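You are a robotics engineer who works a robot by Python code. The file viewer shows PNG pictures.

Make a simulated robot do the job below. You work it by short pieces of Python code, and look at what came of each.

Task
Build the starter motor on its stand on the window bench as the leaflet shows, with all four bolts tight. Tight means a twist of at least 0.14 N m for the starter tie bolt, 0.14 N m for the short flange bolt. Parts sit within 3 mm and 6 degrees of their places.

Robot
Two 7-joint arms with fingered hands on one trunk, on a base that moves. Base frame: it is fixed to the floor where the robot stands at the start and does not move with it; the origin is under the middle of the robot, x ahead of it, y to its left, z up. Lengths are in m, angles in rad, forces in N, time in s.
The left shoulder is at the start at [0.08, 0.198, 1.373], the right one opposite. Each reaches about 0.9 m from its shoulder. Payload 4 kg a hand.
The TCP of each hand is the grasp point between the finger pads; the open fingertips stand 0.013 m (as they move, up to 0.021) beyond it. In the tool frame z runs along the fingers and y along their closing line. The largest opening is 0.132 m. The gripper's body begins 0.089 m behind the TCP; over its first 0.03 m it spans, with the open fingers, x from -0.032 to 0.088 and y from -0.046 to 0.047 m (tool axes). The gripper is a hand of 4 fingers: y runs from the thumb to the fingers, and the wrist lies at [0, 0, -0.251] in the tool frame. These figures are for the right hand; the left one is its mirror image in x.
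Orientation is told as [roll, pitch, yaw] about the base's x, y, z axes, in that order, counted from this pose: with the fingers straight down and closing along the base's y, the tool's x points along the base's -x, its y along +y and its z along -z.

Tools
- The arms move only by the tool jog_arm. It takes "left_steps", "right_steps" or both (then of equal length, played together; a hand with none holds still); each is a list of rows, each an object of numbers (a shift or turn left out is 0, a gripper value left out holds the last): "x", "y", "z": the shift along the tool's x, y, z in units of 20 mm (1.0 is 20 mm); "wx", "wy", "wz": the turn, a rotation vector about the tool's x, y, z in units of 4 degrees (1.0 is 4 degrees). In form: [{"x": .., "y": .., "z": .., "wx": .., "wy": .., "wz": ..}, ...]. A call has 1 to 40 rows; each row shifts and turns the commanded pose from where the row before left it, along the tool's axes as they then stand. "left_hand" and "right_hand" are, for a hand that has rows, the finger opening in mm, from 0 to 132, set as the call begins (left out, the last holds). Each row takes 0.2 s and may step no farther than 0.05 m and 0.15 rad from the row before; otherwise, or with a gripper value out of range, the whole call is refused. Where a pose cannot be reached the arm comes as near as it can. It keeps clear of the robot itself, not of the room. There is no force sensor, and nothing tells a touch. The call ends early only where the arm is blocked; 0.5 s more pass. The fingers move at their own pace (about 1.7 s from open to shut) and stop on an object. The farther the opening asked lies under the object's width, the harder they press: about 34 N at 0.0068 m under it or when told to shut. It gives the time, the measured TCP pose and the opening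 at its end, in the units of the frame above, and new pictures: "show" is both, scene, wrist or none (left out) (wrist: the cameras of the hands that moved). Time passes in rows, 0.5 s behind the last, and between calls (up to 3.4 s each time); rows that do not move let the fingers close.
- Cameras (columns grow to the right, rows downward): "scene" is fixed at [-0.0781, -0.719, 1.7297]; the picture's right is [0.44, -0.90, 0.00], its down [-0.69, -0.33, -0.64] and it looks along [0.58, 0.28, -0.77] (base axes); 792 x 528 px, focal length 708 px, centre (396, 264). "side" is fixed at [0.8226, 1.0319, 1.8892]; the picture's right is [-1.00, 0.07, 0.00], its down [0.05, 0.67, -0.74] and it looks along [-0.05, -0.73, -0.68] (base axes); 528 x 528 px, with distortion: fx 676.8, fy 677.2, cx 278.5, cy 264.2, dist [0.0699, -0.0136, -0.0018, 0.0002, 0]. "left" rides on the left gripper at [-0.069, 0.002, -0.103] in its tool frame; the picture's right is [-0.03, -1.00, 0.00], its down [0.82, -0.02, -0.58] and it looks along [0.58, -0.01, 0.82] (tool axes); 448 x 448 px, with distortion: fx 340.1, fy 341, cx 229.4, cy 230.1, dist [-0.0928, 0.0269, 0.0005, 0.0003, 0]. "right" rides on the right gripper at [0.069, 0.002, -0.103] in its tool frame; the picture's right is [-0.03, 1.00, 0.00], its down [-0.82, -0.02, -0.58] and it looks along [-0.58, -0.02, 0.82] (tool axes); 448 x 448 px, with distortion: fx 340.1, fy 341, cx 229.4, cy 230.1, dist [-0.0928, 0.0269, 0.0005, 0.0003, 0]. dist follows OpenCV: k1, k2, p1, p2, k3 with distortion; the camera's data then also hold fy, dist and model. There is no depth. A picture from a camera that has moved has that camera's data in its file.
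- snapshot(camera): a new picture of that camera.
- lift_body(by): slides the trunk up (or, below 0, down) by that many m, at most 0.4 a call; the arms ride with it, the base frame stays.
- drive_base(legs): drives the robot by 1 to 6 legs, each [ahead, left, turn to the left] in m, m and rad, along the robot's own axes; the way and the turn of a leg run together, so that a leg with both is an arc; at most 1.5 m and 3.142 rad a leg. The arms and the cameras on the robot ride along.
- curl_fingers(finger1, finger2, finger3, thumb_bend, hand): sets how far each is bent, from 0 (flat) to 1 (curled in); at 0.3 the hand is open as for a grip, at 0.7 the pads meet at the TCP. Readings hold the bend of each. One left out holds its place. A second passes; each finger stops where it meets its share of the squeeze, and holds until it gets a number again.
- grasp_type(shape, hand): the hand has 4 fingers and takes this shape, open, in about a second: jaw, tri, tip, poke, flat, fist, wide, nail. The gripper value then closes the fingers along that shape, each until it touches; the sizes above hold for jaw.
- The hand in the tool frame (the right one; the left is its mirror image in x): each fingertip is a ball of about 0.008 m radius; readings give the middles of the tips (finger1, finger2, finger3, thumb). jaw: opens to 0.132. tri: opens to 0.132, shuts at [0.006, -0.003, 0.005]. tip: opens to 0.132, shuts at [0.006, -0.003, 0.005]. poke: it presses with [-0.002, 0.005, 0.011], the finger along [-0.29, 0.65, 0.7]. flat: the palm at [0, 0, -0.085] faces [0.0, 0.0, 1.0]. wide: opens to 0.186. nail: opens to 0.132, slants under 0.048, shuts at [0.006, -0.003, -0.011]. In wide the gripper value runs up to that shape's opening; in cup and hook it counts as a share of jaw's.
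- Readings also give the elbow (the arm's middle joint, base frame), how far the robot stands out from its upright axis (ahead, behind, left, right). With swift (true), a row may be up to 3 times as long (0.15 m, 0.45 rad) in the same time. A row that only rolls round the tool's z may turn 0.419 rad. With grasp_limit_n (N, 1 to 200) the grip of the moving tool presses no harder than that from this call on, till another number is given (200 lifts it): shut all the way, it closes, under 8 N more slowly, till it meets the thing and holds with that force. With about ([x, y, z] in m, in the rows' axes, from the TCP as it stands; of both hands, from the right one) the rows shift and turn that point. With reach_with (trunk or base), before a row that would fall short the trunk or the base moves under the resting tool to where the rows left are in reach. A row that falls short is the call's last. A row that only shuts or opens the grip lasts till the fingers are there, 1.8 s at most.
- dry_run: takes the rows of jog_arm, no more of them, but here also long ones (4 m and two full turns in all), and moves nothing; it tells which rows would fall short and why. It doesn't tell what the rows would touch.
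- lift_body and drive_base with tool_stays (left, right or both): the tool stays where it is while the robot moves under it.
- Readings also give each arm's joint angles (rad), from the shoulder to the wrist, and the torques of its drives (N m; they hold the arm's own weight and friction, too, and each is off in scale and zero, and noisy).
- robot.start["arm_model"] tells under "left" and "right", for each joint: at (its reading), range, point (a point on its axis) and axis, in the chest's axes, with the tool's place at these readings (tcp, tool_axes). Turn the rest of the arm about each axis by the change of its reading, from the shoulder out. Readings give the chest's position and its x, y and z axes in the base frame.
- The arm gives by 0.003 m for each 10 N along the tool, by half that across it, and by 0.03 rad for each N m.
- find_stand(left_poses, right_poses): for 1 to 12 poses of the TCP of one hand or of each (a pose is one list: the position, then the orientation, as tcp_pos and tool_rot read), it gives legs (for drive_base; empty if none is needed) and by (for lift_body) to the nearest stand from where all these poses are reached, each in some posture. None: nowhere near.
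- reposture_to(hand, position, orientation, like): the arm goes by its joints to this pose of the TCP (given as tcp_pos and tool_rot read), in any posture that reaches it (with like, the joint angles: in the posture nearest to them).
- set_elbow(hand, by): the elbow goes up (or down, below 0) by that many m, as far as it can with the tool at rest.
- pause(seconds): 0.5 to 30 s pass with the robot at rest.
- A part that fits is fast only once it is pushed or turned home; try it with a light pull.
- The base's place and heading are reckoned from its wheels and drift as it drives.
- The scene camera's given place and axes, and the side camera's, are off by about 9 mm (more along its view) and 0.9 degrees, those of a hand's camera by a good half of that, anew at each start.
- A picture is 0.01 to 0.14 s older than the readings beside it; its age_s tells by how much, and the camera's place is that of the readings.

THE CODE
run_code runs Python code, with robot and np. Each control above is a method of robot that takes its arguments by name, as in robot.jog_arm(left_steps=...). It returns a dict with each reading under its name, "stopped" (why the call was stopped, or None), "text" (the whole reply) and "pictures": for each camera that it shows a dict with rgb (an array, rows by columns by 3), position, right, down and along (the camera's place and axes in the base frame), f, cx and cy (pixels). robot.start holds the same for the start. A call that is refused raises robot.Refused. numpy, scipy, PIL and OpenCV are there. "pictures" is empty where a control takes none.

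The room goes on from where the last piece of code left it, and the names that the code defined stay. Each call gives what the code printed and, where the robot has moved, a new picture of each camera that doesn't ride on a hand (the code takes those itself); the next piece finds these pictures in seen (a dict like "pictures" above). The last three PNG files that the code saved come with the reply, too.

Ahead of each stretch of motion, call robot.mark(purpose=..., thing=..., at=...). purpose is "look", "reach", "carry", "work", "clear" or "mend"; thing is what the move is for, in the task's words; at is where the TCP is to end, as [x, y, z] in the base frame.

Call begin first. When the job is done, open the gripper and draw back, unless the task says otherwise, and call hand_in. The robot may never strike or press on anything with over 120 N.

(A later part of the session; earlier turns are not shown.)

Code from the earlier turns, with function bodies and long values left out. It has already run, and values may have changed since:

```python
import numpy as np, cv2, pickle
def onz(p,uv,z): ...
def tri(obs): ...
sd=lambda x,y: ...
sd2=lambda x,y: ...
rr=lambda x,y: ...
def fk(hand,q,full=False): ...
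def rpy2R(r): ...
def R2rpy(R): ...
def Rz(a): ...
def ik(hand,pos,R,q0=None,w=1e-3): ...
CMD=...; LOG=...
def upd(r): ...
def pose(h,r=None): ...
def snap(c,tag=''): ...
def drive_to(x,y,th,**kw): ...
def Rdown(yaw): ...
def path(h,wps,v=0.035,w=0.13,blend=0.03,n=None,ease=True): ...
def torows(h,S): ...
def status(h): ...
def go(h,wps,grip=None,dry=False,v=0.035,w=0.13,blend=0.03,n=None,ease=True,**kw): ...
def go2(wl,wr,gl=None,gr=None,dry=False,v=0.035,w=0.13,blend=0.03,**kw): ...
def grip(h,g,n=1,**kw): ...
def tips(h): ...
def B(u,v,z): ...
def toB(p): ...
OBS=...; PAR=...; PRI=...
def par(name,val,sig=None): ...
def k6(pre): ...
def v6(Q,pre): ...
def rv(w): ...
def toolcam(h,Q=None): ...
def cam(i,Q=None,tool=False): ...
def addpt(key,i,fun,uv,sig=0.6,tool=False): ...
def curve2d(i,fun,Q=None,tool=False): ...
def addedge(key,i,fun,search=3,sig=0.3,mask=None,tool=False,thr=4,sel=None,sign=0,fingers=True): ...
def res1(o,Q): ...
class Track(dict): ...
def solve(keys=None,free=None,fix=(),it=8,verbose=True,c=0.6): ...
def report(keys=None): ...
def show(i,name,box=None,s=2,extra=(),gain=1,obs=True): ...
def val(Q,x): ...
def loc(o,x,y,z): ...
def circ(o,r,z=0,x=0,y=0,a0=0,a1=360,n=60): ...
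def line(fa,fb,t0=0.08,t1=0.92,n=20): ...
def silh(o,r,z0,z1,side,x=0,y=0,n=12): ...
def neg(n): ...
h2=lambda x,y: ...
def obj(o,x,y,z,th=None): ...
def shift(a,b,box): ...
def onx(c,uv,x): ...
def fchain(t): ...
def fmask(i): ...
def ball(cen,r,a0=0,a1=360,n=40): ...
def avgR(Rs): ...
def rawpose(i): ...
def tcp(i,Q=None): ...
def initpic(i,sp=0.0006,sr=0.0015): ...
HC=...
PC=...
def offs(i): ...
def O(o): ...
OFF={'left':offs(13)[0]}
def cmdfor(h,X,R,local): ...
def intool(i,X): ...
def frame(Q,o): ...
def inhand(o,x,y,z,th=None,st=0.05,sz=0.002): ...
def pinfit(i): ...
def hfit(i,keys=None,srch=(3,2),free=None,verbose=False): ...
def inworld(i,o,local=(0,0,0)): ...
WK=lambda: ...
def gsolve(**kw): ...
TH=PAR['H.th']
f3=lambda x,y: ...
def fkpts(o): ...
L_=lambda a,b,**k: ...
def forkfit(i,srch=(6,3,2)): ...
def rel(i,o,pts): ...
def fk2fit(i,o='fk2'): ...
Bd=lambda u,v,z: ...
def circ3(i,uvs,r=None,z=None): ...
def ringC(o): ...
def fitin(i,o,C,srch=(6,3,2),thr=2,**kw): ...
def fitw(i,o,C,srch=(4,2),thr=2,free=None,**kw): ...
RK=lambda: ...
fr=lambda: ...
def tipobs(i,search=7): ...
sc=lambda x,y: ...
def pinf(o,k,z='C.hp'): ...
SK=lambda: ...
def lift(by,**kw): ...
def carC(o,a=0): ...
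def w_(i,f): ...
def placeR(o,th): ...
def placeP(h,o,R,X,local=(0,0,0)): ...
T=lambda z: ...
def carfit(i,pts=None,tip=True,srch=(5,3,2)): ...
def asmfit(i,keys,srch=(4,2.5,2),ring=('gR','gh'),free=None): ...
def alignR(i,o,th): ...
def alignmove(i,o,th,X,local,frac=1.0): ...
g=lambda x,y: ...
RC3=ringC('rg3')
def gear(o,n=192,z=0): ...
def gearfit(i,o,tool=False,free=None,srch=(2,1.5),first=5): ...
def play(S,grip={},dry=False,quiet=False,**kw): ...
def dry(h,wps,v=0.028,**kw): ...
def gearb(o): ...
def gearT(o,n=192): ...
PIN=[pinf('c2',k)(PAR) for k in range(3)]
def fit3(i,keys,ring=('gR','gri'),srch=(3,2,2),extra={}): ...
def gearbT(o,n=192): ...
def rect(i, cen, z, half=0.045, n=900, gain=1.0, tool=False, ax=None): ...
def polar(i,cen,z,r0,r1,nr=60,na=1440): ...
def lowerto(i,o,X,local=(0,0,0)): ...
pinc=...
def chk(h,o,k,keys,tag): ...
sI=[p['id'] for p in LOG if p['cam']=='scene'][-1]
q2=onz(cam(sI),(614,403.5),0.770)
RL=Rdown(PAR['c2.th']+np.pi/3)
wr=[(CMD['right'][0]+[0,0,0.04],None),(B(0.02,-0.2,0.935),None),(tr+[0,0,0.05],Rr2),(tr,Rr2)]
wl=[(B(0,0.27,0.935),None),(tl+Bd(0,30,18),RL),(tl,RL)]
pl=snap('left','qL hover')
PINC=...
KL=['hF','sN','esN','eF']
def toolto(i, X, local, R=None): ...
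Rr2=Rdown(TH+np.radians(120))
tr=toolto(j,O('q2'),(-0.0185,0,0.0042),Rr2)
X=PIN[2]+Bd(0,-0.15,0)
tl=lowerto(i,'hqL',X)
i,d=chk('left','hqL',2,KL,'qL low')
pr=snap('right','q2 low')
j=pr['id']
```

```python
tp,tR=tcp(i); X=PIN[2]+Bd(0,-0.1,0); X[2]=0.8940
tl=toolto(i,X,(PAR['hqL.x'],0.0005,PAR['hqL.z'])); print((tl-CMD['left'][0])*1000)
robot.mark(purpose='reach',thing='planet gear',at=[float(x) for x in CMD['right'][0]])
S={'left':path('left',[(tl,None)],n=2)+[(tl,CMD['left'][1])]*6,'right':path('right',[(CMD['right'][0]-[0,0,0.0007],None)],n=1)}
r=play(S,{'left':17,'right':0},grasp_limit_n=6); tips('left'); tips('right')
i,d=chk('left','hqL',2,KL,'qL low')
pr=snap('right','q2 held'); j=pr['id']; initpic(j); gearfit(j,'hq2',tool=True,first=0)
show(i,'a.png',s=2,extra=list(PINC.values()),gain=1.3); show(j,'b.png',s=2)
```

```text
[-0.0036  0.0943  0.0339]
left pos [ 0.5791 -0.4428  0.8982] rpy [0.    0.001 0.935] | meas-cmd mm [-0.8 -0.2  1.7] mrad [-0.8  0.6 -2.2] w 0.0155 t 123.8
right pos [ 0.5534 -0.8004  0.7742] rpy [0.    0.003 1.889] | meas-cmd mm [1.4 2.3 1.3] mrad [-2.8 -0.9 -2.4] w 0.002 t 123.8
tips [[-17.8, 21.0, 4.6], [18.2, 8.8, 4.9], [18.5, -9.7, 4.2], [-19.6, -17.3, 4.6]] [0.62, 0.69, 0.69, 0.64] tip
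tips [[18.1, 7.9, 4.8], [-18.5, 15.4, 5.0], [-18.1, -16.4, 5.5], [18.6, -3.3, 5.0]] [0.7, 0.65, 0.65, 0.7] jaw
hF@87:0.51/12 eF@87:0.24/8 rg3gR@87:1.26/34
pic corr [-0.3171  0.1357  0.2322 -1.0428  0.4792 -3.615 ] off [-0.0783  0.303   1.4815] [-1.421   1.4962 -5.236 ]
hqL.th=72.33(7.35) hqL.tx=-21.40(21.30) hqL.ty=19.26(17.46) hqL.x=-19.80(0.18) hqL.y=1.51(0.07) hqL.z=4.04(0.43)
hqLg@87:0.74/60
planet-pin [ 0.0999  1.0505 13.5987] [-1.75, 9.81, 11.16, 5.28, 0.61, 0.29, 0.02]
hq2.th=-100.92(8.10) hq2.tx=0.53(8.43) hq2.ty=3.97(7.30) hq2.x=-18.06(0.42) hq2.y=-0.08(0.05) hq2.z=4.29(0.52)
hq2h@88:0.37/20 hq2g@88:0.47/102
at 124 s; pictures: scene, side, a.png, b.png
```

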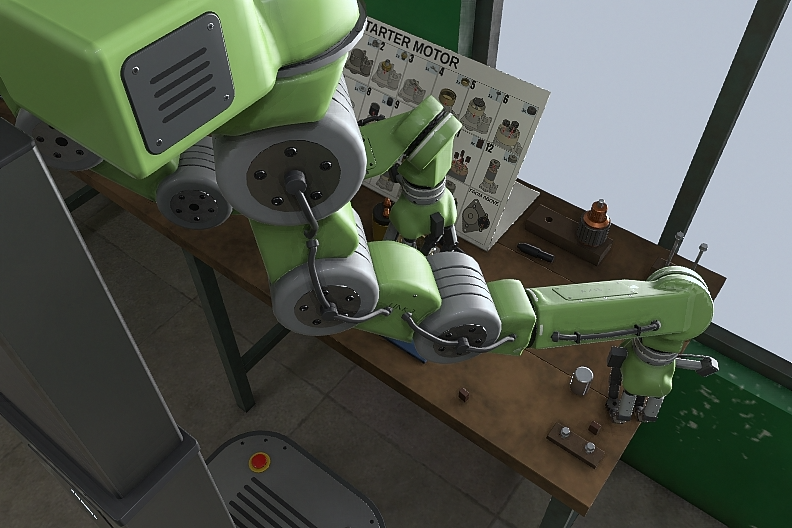

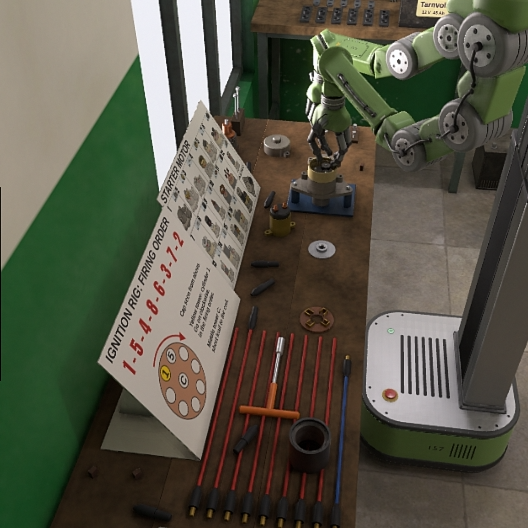

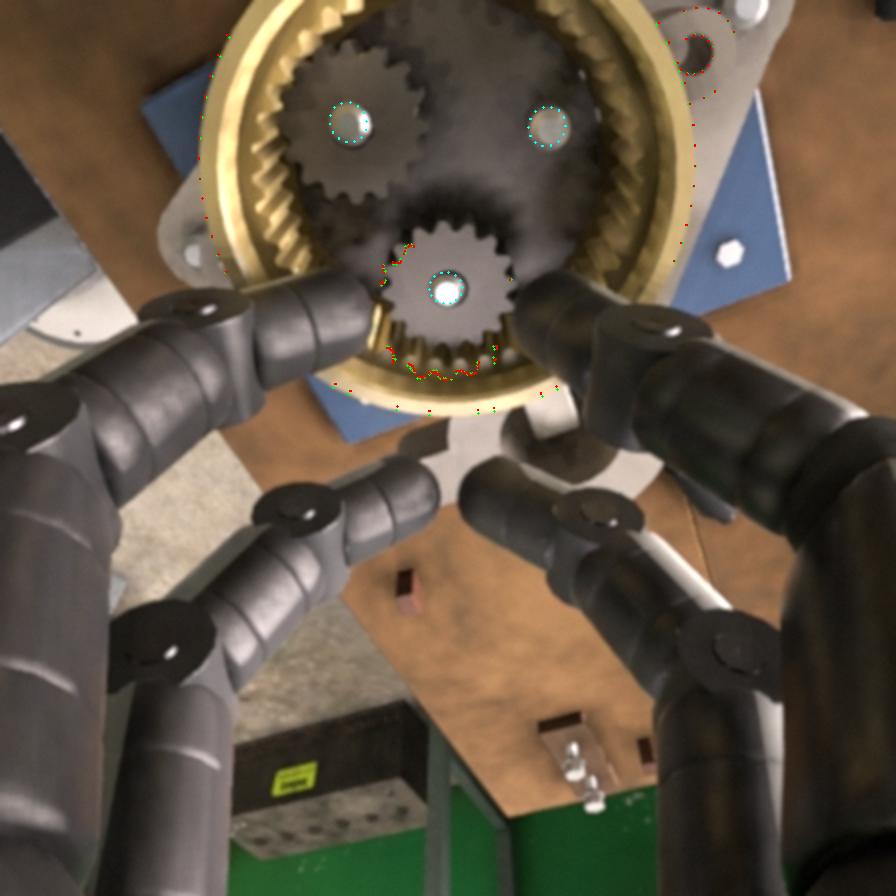

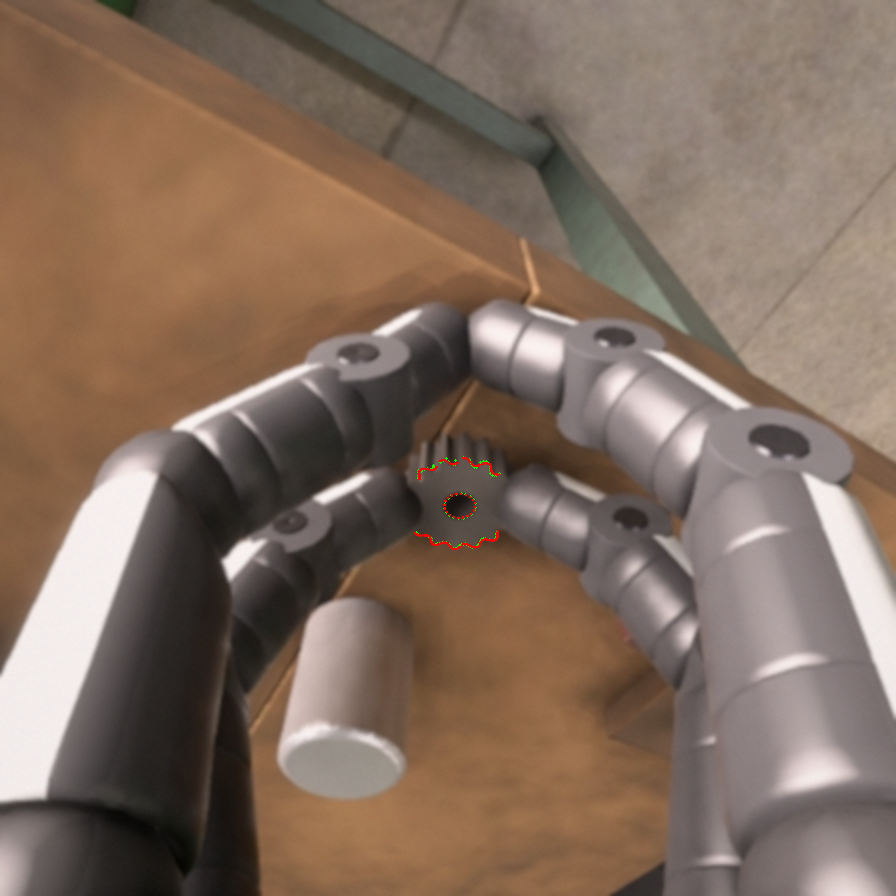

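```python
robot.mark(purpose='clear',thing='planet gear',at=[float(x) for x in CMD['left'][0]+[0,0,0.035]])
r=go2([(CMD['left'][0]+[0,0,0.035],None)],[(CMD['right'][0]+[0,0,0.035],None)],v=0.01)
pl=snap('left','after qL'); i=pl['id']; initpic(i)
pr=snap('right','q2 lifted'); j=pr['id']; initpic(j); gearfit(j,'hq2',tool=True,first=0)
for s in (4,2.5,2):
    for k in ['hF','sN','esN','eF','r4','r3']: addedge(k,i,HC[k],search=s)
    solve([k for k in OBS if k[1]==i],free=['p%d'%i],verbose=False)
report([k for k in OBS if k[1]==i]); print(v6(PAR,'p%d'%i)*1000,offs(i))
show(i,'a.png',s=2,extra=[RC3['gR']]+list(PINC.values()),gain=1.3); show(j,'b.png',s=2)
```

```text
left pos [ 0.5799 -0.4424  0.9341] rpy [0.    0.001 0.935] | meas-cmd mm [-0.   0.2  2.6] mrad [-0.8  0.6 -2.2] w 0.0178 t 125.3
right pos [ 0.5539 -0.8004  0.8076] rpy [-0.002  0.003  1.889] | meas-cmd mm [ 1.9  2.3 -0.3] mrad [-2.2 -2.8 -2.4] w 0.002 t 125.3
hq2.th=-139.64(8.29) hq2.tx=4.71(8.39) hq2.ty=10.51(7.33) hq2.x=-18.20(0.42) hq2.y=0.04(0.05) hq2.z=4.70(0.53)
hq2h@90:0.40/20 hq2g@90:0.48/101
hF@89:0.09/12 sN@89:0.61/14 esN@89:0.06/12 eF@89:0.13/6 r4@89:0.09/22 r3@89:0.05/13
[-0.1412 -0.9243 -0.4388 -0.6445  0.7481  2.1243] (array([ 0.0003, -0.0011,  0.002 ]), array([-0.001 ,  0.0017,  0.001 ]))
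at 125 s; pictures: scene, side, a.png, b.png
```

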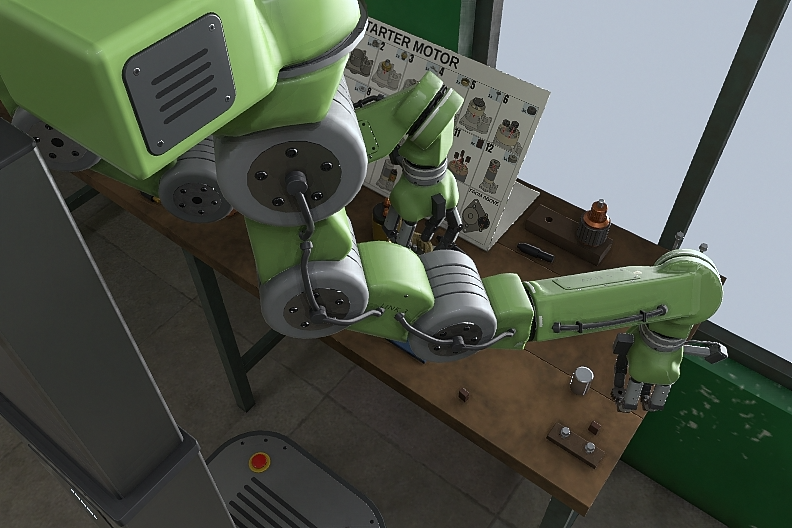

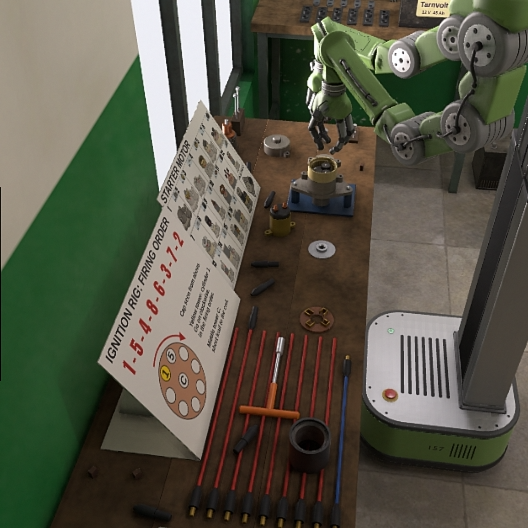

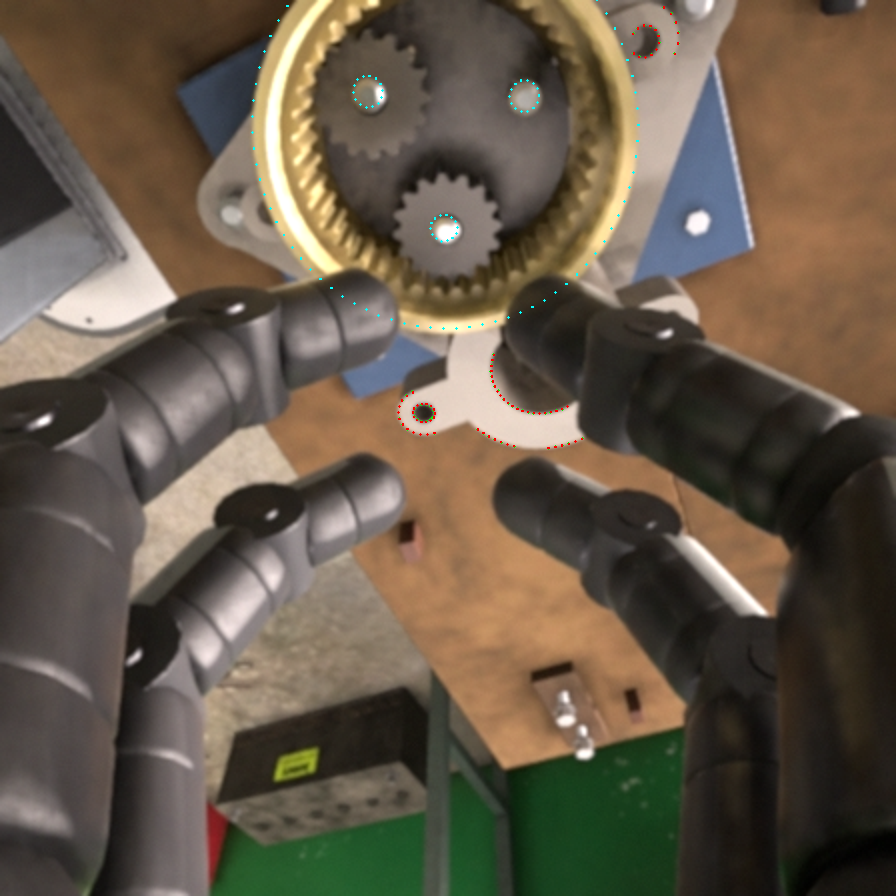

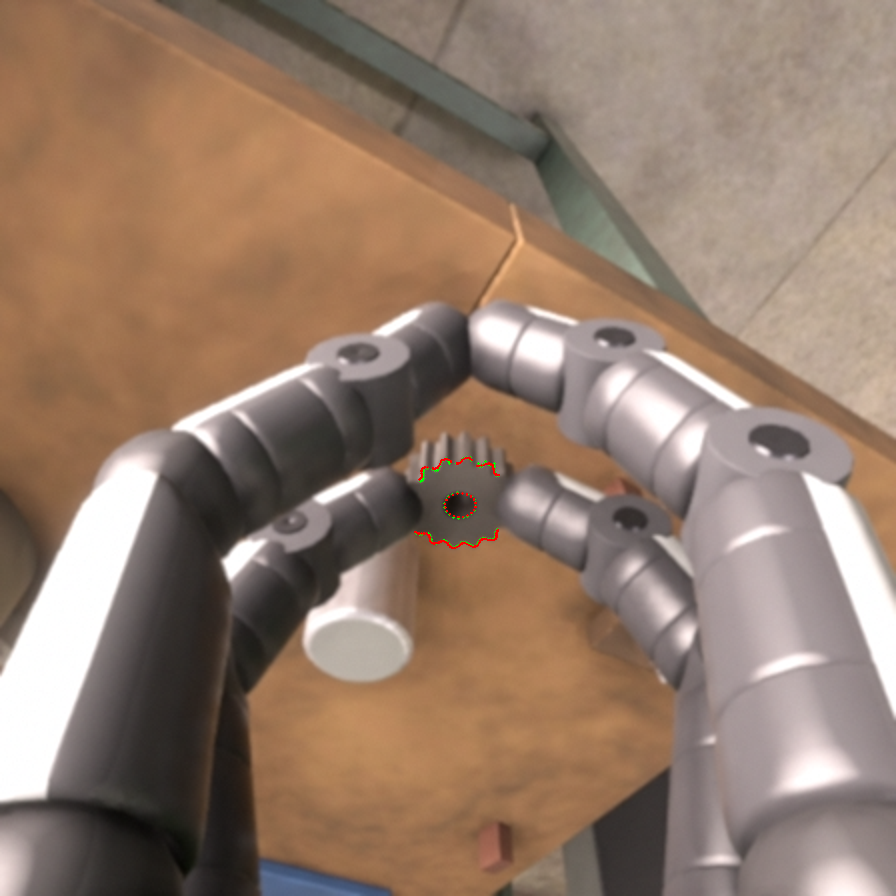

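```python
i=pl['id']
obj('rg4',*O('rg3')); PRI['rg4.z']=(0.8911,0.0003); RC4=ringC('rg4')
fitw(i,'rg4',{'gR':RC4['gR']},srch=(4,2))
print('ring',toB(O('rg4'))*1000)
obj('s1',PIN[1][0],PIN[1][1],0.8788,PAR['s1.th']); PRI['s1.z']=(0.879,0.002); gearfit(i,'s1',first=3)
obj('s2',PIN[2][0],PIN[2][1],0.8788,0.0); PRI['s2.z']=(0.879,0.002); gearfit(i,'s2',first=3)
obj('s0',PIN[0][0],PIN[0][1],0.8797); fitw(i,'s0',{'p':circ('s0',0.003,n=16)},srch=(3,2),free=['s0.x','s0.y'])
for k,o in enumerate(['s0','s1','s2']): print(o,toB(O(o))*1000,toB(PIN[k])*1000,np.degrees(PAR.get(o+'.th',0)-TH)%22.5)
cen=(O('s0')+O('s1')+O('s2'))/3; print('centre',toB(cen)*1000,[np.degrees(np.arctan2(*(toB(O(o))-toB(cen))[1::-1])) for o in['s0','s1','s2']])
show(i,'a.png',box=(110,0,330,180),s=5,gain=1.3)
```

```text
rg4.x=600.62(0.06) rg4.y=-412.46(0.07) rg4.z=891.32(0.12)
rg4gR@89:0.12/43
ring [ -0.1301  -0.7468 891.3193]
s1.th=153.56(7.41) s1.x=593.34(0.11) s1.y=-395.38(0.04) s1.z=879.64(0.64)
s1h@89:0.47/20 s1g@89:0.83/167
s2.th=-124.28(6.87) s2.x=590.40(0.12) s2.y=-427.37(0.15) s2.z=879.00(0.65)
s2h@89:1.59/18 s2g@89:0.35/189
s0.x=619.64(0.06) s0.y=-413.91(0.06)
s0p@89:0.78/16
s0 [ 18.7928   1.6697 879.7   ] [ 18.6109   1.9528 880.3203] 11.633121739243805
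s1 [-10.7102  14.5176 879.6397] [-10.5633  15.3518 880.3203] 20.431532945416762
s2 [ -7.1376 -17.4066 878.9956] [ -7.5801 -16.6134 880.3203] 4.512379691544067
centre [  0.315   -0.4064 879.4451] [np.float64(6.410655039779651), np.float64(126.45530733908733), np.float64(-113.67184644619712)]
at 125 s; pictures: a.png
```

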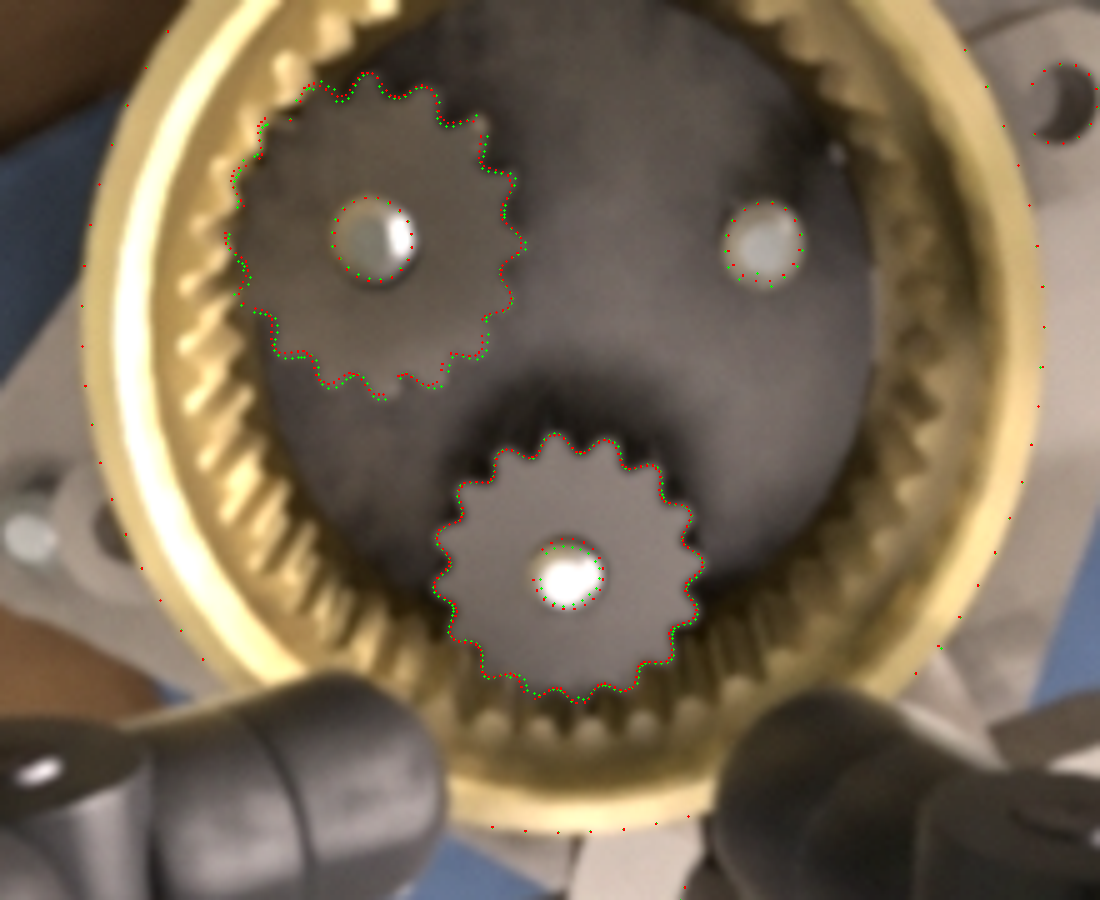

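```python
print([(p['id'],p['tag'],p['read']['left_shape']) for p in LOG if p['cam']=='left'][4:]); tips('left')
PAR['c2.x'],PAR['c2.y']=cen[0],cen[1]; PAR['c2.th']=TH+np.radians(6.4); PIN=[pinf('c2',k)(PAR) for k in range(3)]
for a in 'xyz': PAR['rg3.'+a]=PAR['rg4.'+a]
PAR['rg3.z']=0.8911
Rr3=Rdown(PAR['c2.th']); X=PIN[0].copy(); X[2]=0.9105
tr=cmdfor('right',X,Rr3,frame(PAR,'hq2')[0])
RL=Rdown(TH+np.radians(40)); OFF['left']=np.array([0,-0.0006,0.0015])
tl=cmdfor('left',[PAR['cv.x'],PAR['cv.y'],0.771+0.04],RL,(-0.018,0,0.005)); print(toB(tl),toB(tr))
wr=[(B(0.03,-0.385,0.87),None),(B(0.02,-0.22,0.93),Rdown(TH+np.radians(70))),(tr+Bd(0,-25,18),Rr3),(tr,Rr3)]
wl=[(B(-0.012,0.03,0.935),None),(tl+Bd(0,-10,80),RL),(tl,RL)]
robot.mark(purpose='carry',thing='planet gear',at=[float(x) for x in tr])
go2(wl,wr,dry=True,v=0.03)
```

```text
[(13, 'way2', 'tip'), (16, 'again', 'tip'), (17, 'pin pre', 'fingers'), (18, 'pin held', 'fingers'), (19, 'pin released', 'fingers'), (20, 'pin held', 'fingers'), (21, 'pin lifted', 'fingers'), (22, 'pin pre2', 'tip'), (23, 'pin held2', 'tip'), (24, 'pin lifted2', 'tip'), (25, 'pin lifted3', 'tip'), (26, 'pin hover', 'tip'), (27, 'pin low', 'tip'), (28, 'pin let go', 'tip'), (29, 'fork view', 'tip'), (30, 'fork pre', 'tip'), (31, 'fork lifted', 'tip'), (32, 'fork hover', 'tip'), (33, 'fork let go', 'tip'), (34, 'fork nudge hover', 'tip'), (35, 'fork nudged', 'tip'), (36, 'fork check', 'tip'), (37, 'ring view', 'tip'), (38, 'ring pre', 'tip'), (39, 'ring lifted', 'tip'), (40, 'ring hover', 'tip'), (41, 'ring set', 'tip'), (42, 'ring set2', 'tip'), (43, 'ring let go', 'tip'), (44, 'planetL view', 'tip'), (66, 'qL pre', 'tip'), (68, 'qL pre', 'tip'), (70, 'qL held', 'tip'), (73, 'qL lifted', 'tip'), (83, 'qL hover', 'tip'), (85, 'qL low', 'tip'),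 (87, 'qL low', 'tip'), (89, 'after qL', 'tip')]
tips [[-17.6, 16.0, 4.8], [18.0, 16.4, 5.5], [17.8, -15.4, 5.6], [-17.9, -17.4, 4.2]] [0.65, 0.65, 0.65, 0.65] tip
[-0.0333  0.1703  0.8145] [-0.0006 -0.0002  0.914 ]
every row is in reach
left fingertips at the last pose, as now bent (base frame): [[0.61, -0.216, 0.811], [0.578, -0.233, 0.811], [0.593, -0.261, 0.811], [0.625, -0.245, 0.811]]
right fingertips at the last pose, as now bent (base frame): [[0.585, -0.4, 0.909], [0.621, -0.396, 0.909], [0.618, -0.428, 0.909], [0.584, -0.412, 0.909]]
at 125 s; pictures: scene, side
```

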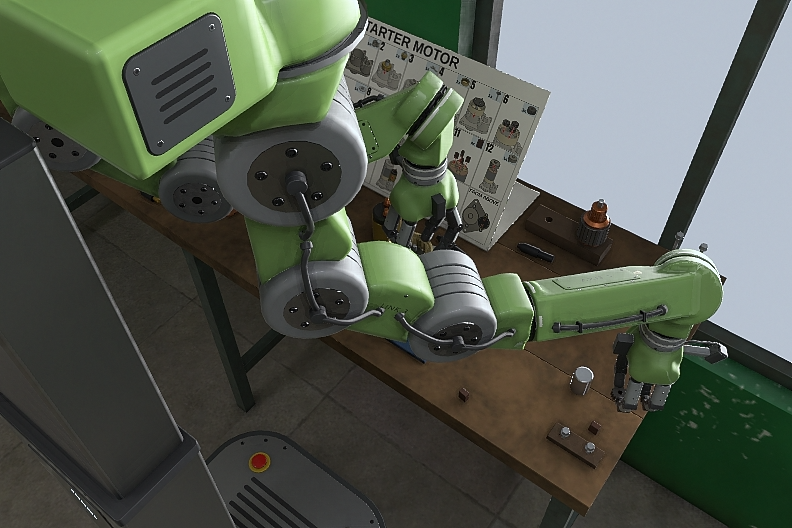

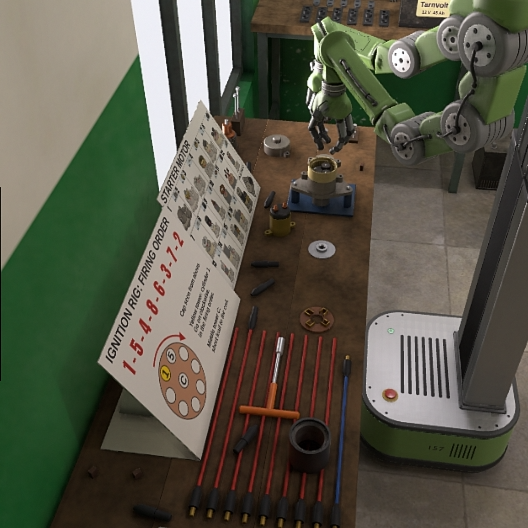

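```python
r=go2(wl,wr,gl=36,v=0.03)
pl=snap('left','cover pre'); pr=snap('right','q2 hover')
show(pl['id'],'a.png',s=2,extra=[PC['cvR']],gain=1.1); show(pr['id'],'b.png',s=2,extra=[RC3['gR']]+list(PINC.values()),gain=1.2)
```

```text
left pos [ 0.601  -0.2378  0.8148] rpy [0.    0.002 0.496] | meas-cmd mm [-1.6  0.4  0.3] mrad [-1.   1.8  0.9] w 0.0361 t 131.1
right pos [ 0.6012 -0.4103  0.9149] rpy [ 0.001 -0.001 -0.092] | meas-cmd mm [0.9 1.5 0.9] mrad [ 0.9 -1.1 -0.7] w 0.002 t 131.1
at 131 s; pictures: scene, side, a.png, b.png
```

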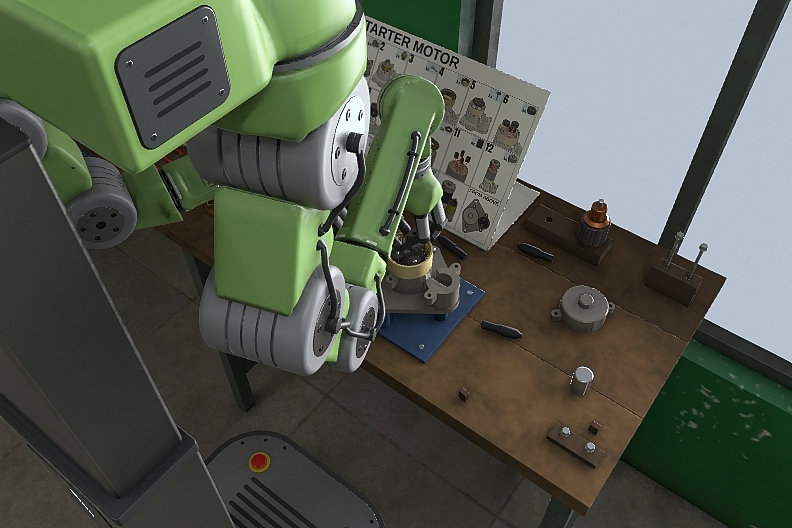

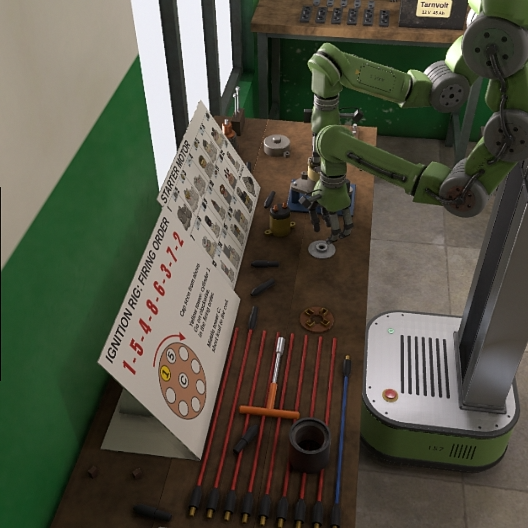

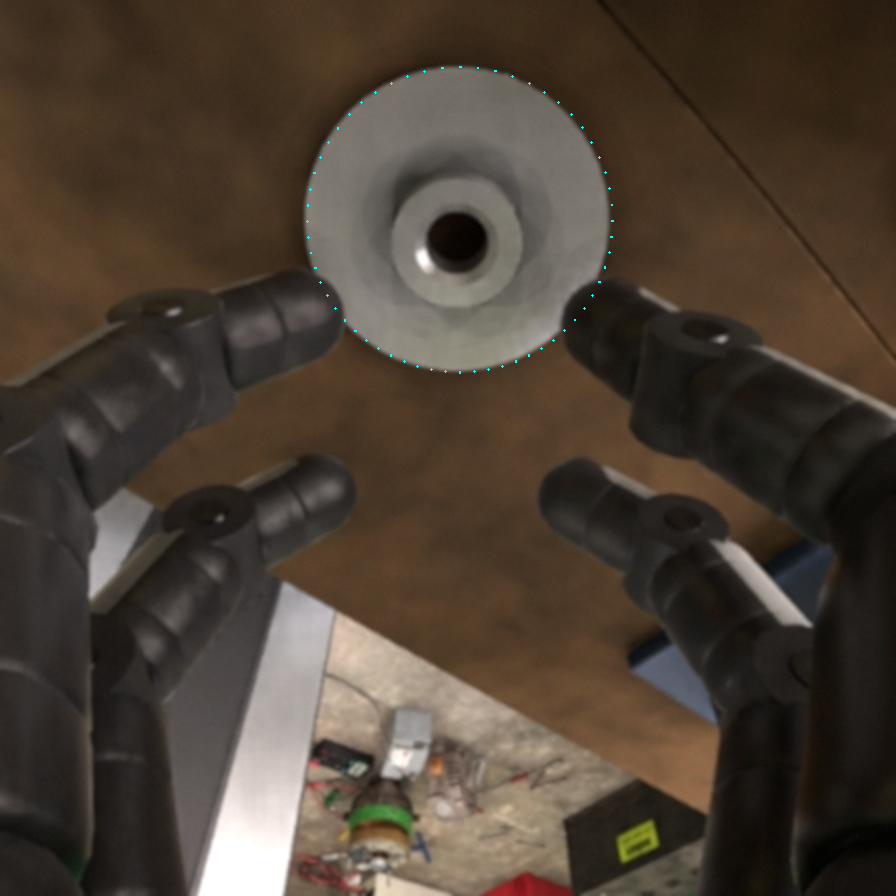

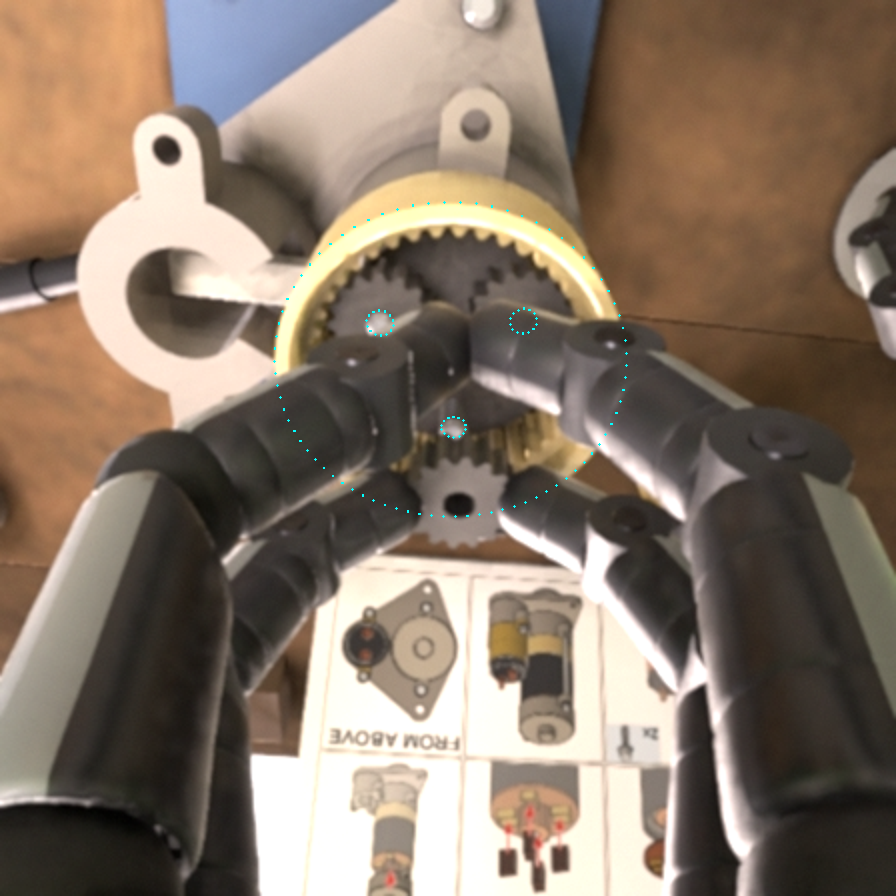

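```python
j=pr['id']; i=pl['id']
KR0=['r4','r3','hN','sN','esN','eN','lN1','lN-1','lsN1','lsN-1']
fit3(j,KR0,ring=('gR',),srch=(4,2.5,2),extra={'pin0':PINC['pin0']})
PRI['hq2.tx']=(0,0.02); PRI['hq2.ty']=(0,0.02); PRI['hq2.z']=(0.0043,0.0004)
gearfit(j,'hq2',tool=True,first=0)
print('planet-pin',toB(inworld(j,'hq2'))*1000-toB(PIN[0])*1000)
initpic(i)
par('V.rh',0.0132); par('V.h',0.009); par('V.ri',0.0055)
def covC(o): return {'R':circ(o,'cv.R',n=80),'hub':circ(o,'V.rh','V.h',n=40)}
CV=covC('cv'); PRI['cv.z']=(0.7627,0.0005)
fitw(i,'cv',{'R':CV['R']},free=['cv.x','cv.y'])
hub=circ3(i,[h2(392,243),h2(523,243),h2(457,176),h2(457,307)],z=0.772); print(hub,O('cv'))
for z in (0.769,0.771,0.773,0.775): print(z,circ3(i,[h2(392,243),h2(523,243),h2(457,176),h2(457,307)],z=z)-[PAR['cv.x'],PAR['cv.y'],0])
show(i,'a.png',box=(140,20,320,200),s=5,gain=1.3); show(j,'b.png',box=(130,90,330,290),s=5,extra=list(PINC.values()),gain=1.2)
```

```text
r4@92:0.29/31 r3@92:0.11/27 hN@92:0.26/14 sN@92:0.32/14 esN@92:0.15/12 eN@92:0.29/12 lN1@92:0.38/6 lN-1@92:0.21/6 lsN1@92:0.60/6 lsN-1@92:0.20/6 rg3gR@92:0.24/31 pin0@92:0.76/14
pic corr [-0.5262  0.1063  0.3883  0.0446  1.1768  1.187 ] off [0.7312 1.129  1.2526] [ 1.818  -0.228   0.4865]
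hq2.th=-133.56(7.32) hq2.tx=-11.70(11.93) hq2.ty=6.74(7.79) hq2.x=-18.03(0.30) hq2.y=-0.21(0.04) hq2.z=4.47(0.37)
hq2h@92:0.15/20 hq2g@92:0.23/106
planet-pin [-0.9303  1.253  30.4662]
cv.x=618.19(0.06) cv.y=-229.58(0.06)
cvR@91:0.46/67
[ 0.6189 -0.2294  0.014 ] [ 0.6182 -0.2296  0.7627]
0.769 [-0.     -0.0003  0.0143]
0.771 [ 0.0005 -0.      0.0141]
0.773 [0.001  0.0003 0.0139]
0.775 [0.0015 0.0006 0.0137]
at 131 s; pictures: a.png, b.png
```

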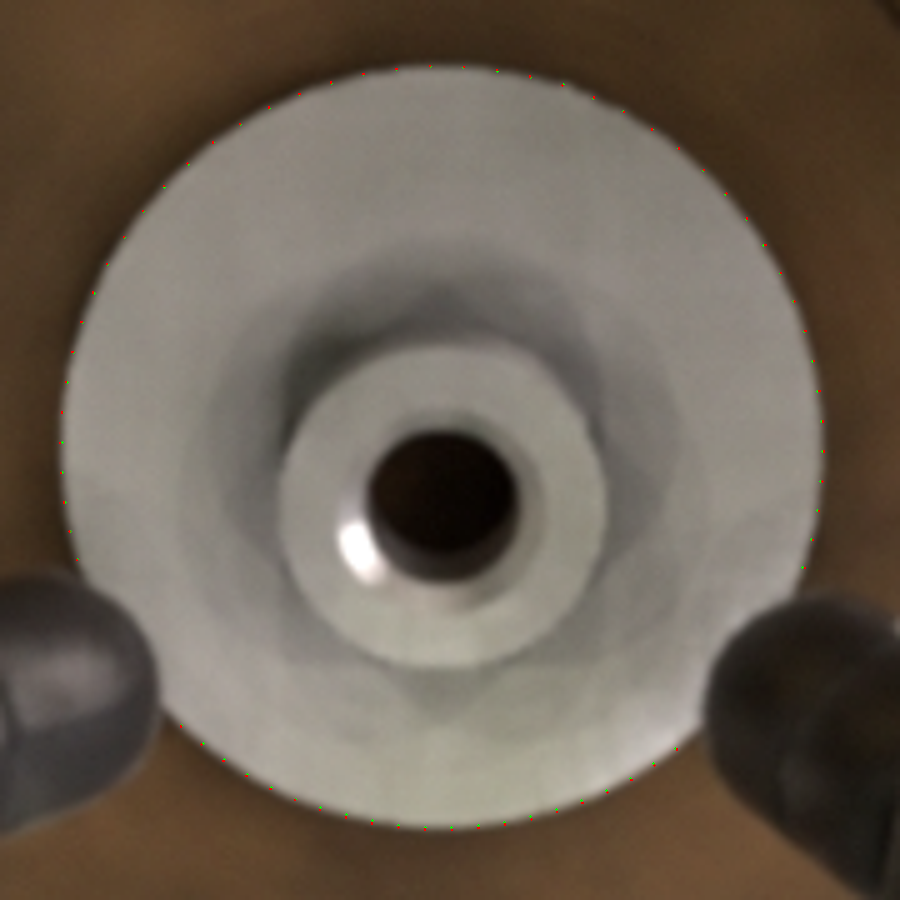

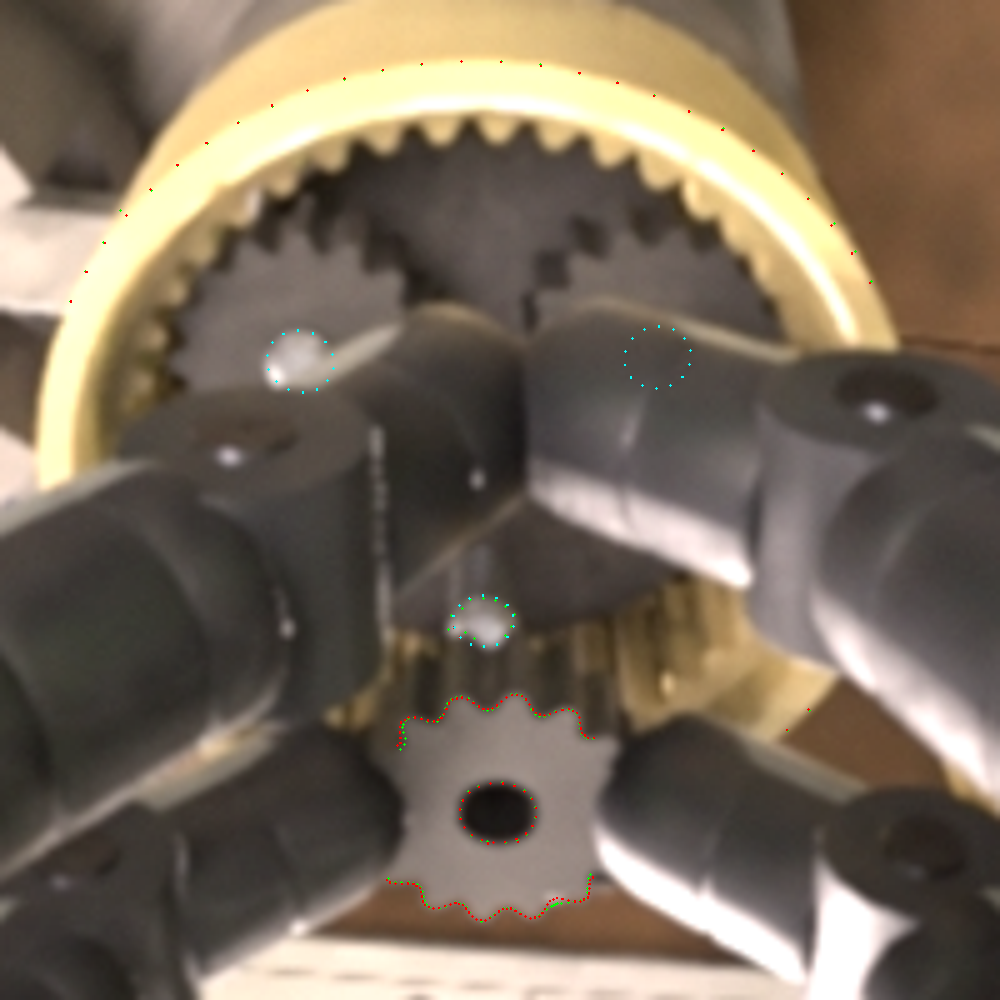

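```python
X=PIN[0].copy(); X[2]=0.8945
tr=lowerto(j,'hq2',X)
tl=toolto(i,[PAR['cv.x'],PAR['cv.y'],0.7700],(-0.0185,0.0003,0.0045))
print((tl-CMD['left'][0])*1000,(tr-CMD['right'][0])*1000)
robot.mark(purpose='carry',thing='planet gear',at=[float(x) for x in tr])
r=go2([(tl+[0,0,0.015],None),(tl,None)],[(tr+[0,0,0.007],None),(tr,None)],v=0.009,blend=0.005)
j,d=chk('right','hq2',0,KR0,'q2 low')
pl=snap('left','cover low'); i=pl['id']; initpic(i)
show(i,'a.png',s=2,extra=[CV['R']]); show(j,'b.png',s=2,extra=list(PINC.values()))
```

```text
[  0.4123  -1.0885 -40.9202] [  0.6585  -1.4149 -16.2865]
left pos [ 0.6024 -0.2407  0.7767] rpy [0.001 0.    0.496] | meas-cmd mm [-0.7 -1.4  3.1] mrad [0.9 0.5 0.9] w 0.0368 t 132.6
right pos [ 0.6025 -0.4116  0.8975] rpy [ 0.001 -0.003 -0.092] | meas-cmd mm [ 1.6  1.6 -0.2] mrad [ 0.7 -3.1 -0.7] w 0.002 t 132.6
r4@93:0.35/27 r3@93:0.12/25 hN@93:0.36/14 sN@93:0.30/14 esN@93:0.17/12 eN@93:0.31/12 lN1@93:0.36/6 lN-1@93:0.56/6 lsN1@93:0.64/6 lsN-1@93:0.22/6 rg3gR@93:0.30/33
pic corr [-0.3955 -0.0186  1.3731  0.5847  1.2087  1.344 ] off [0.9286 1.2195 1.5275] [ 1.3131 -1.643   0.7808]
hq2.th=-132.92(7.56) hq2.tx=-5.62(11.52) hq2.ty=8.10(8.58) hq2.x=-18.02(0.30) hq2.y=-0.22(0.04) hq2.z=4.46(0.36)
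hq2h@93:0.14/20 hq2g@93:0.28/88
planet-pin [ 0.1693  0.124  14.4874] [0.34, 8.37, 8.65, 5.98, 0.18, 0.06, 0.13]
at 133 s; pictures: scene, side, a.png, b.png
```

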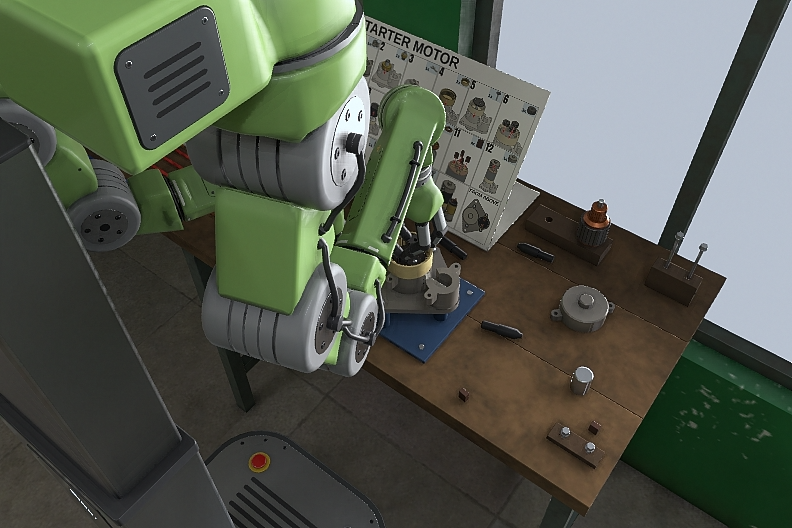

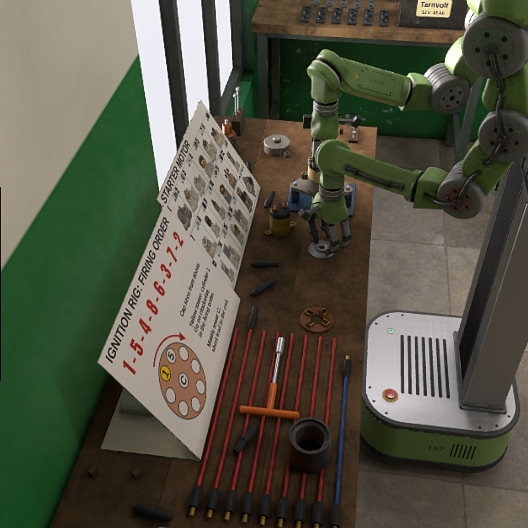

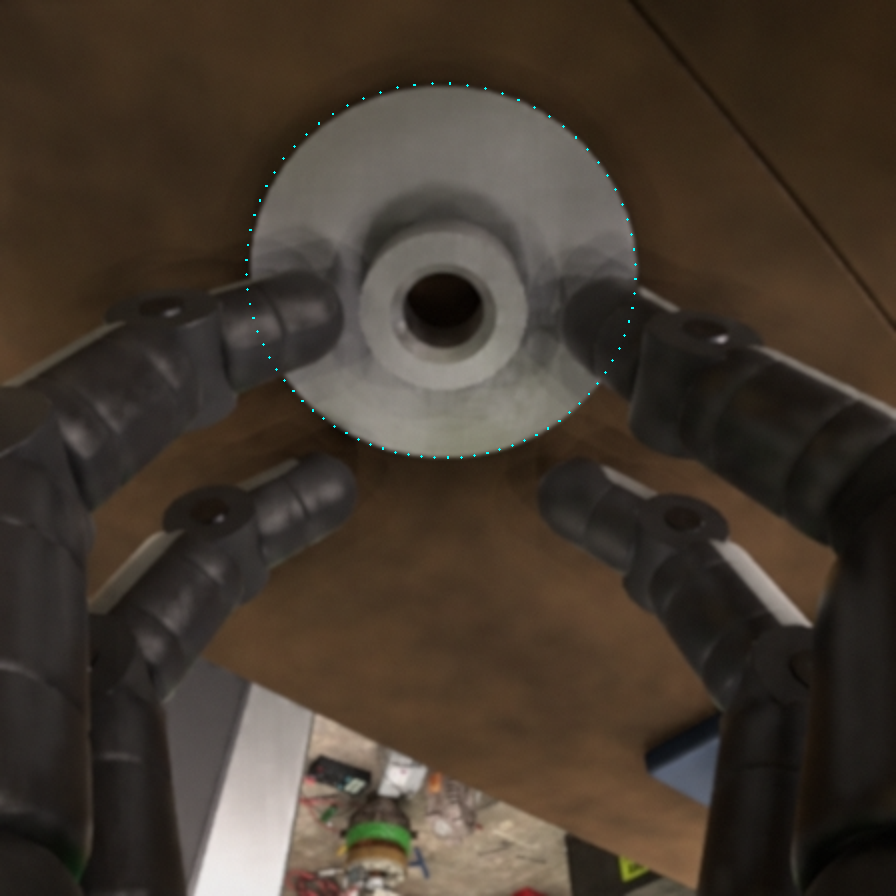

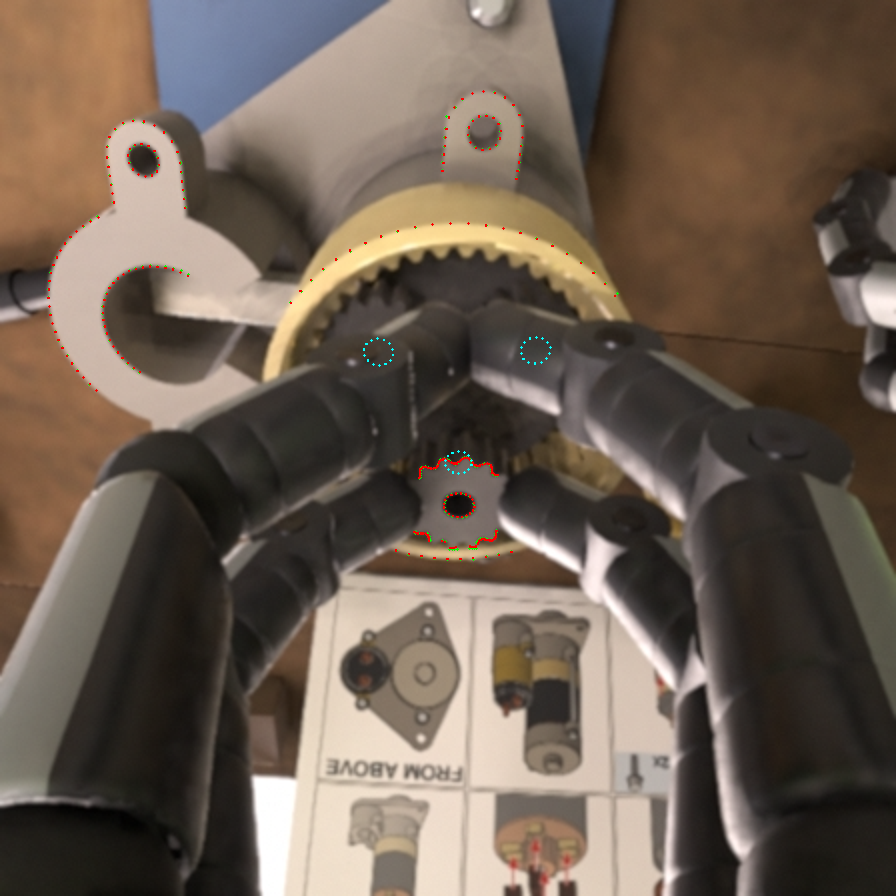

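```python
inhand('hv',-0.0185,0.0003,0.0125,st=0.004,sz=0.002); PAR['V.rh']=0.0141; PAR['V.h']=0.007; PRI['V.h']=(0.007,0.002)
HV=covC('hv')
for s in (4,2.5,2):
    for k,f in HV.items(): addedge('hv'+k,i,f,search=s,thr=2,tool=True); addedge('cv'+k,91,CV[k],search=s,thr=2)
    solve([('hv'+k,i) for k in HV]+[('cv'+k,91) for k in CV],free=['hv','V','cv.x','cv.y','cv.R'],verbose=s==2)
print(LOG[91]['read']['left_joint torques'],LOG[i]['read']['left_joint torques']); tips('left')
robot.mark(purpose='clear',thing='planet gear',at=[float(x) for x in CMD['right'][0]])
r=play({'left':[tuple(CMD['left'])]*5,'right':[tuple(CMD['right'])]*5},{'left':0,'right':24},grasp_limit_n=7.5); tips('left'); tips('right')
pl=snap('left','cover held'); pr=snap('right','q2 released'); i=pl['id']; j=pr['id']; initpic(i)
fit3(j,KR0,ring=(),srch=(3,2))
fitin(i,'hv',HV,srch=(4,2))
show(i,'a.png',s=2); show(j,'b.png',s=2,extra=list(PINC.values())+[RC3['gR']])
```

```text
V.h=7.76(0.16) V.rh=14.08(0.03) cv.R=34.19(0.04) cv.x=618.29(0.05) cv.y=-229.53(0.04) hv.tx=-1.01(2.91) hv.ty=-0.81(3.12) hv.x=-18.40(0.07) hv.y=1.43(0.03) hv.z=14.32(0.17)
[-0.95, 4.06, 9.59, 5.74, -0.05, 0.0, -0.01] [-0.83, 3.35, 7.4, 4.31, 0.29, -0.21, -0.02]
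tips [[-17.8, 26.1, 5.4], [18.1, 26.2, 5.4], [17.5, -24.3, 5.1], [-17.7, -26.6, 5.0]] [0.59, 0.59, 0.6, 0.59] tip
left pos [ 0.6023 -0.2411  0.7763] rpy [-0.001 -0.002  0.496] | meas-cmd mm [-0.8 -1.8  2.7] mrad [ 0.1 -2.2  0.9] w 0.0167 t 134.7
right pos [ 0.6009 -0.4106  0.8983] rpy [ 0.001 -0.001 -0.092] | meas-cmd mm [-0.   2.6  0.6] mrad [ 0.9 -1.1 -0.7] w 0.0231 t 134.7
tips [[-18.0, 21.3, 3.5], [17.4, 6.8, 3.9], [18.0, -4.8, 4.3], [-18.5, -17.7, 4.9]] [0.62, 0.71, 0.72, 0.63] tip
tips [[18.2, 19.8, 5.2], [-17.9, 19.2, 4.9], [-17.3, -19.1, 4.9], [19.2, -18.8, 4.0]] [0.63, 0.63, 0.63, 0.63] jaw
r4@96:0.41/24 r3@96:0.17/23 hN@96:0.20/14 sN@96:0.28/14 esN@96:0.36/12 eN@96:0.24/12 lN1@96:0.47/6 lN-1@96:0.50/6 lsN1@96:0.58/6 lsN-1@96:0.31/6
pic corr [-0.1855 -1.0203  1.0955  0.1737  1.0148  0.87  ] off [0.3019 1.1853 1.8707] [ 1.3464 -1.0364  1.6038]
hv.tx=-1.51(3.07) hv.ty=-0.27(2.64) hv.x=-18.69(0.04) hv.y=1.79(0.04) hv.z=13.91(0.10)
hvR@95:0.19/53 hvhub@95:0.24/25
at 135 s; pictures: scene, side, a.png, b.png
```

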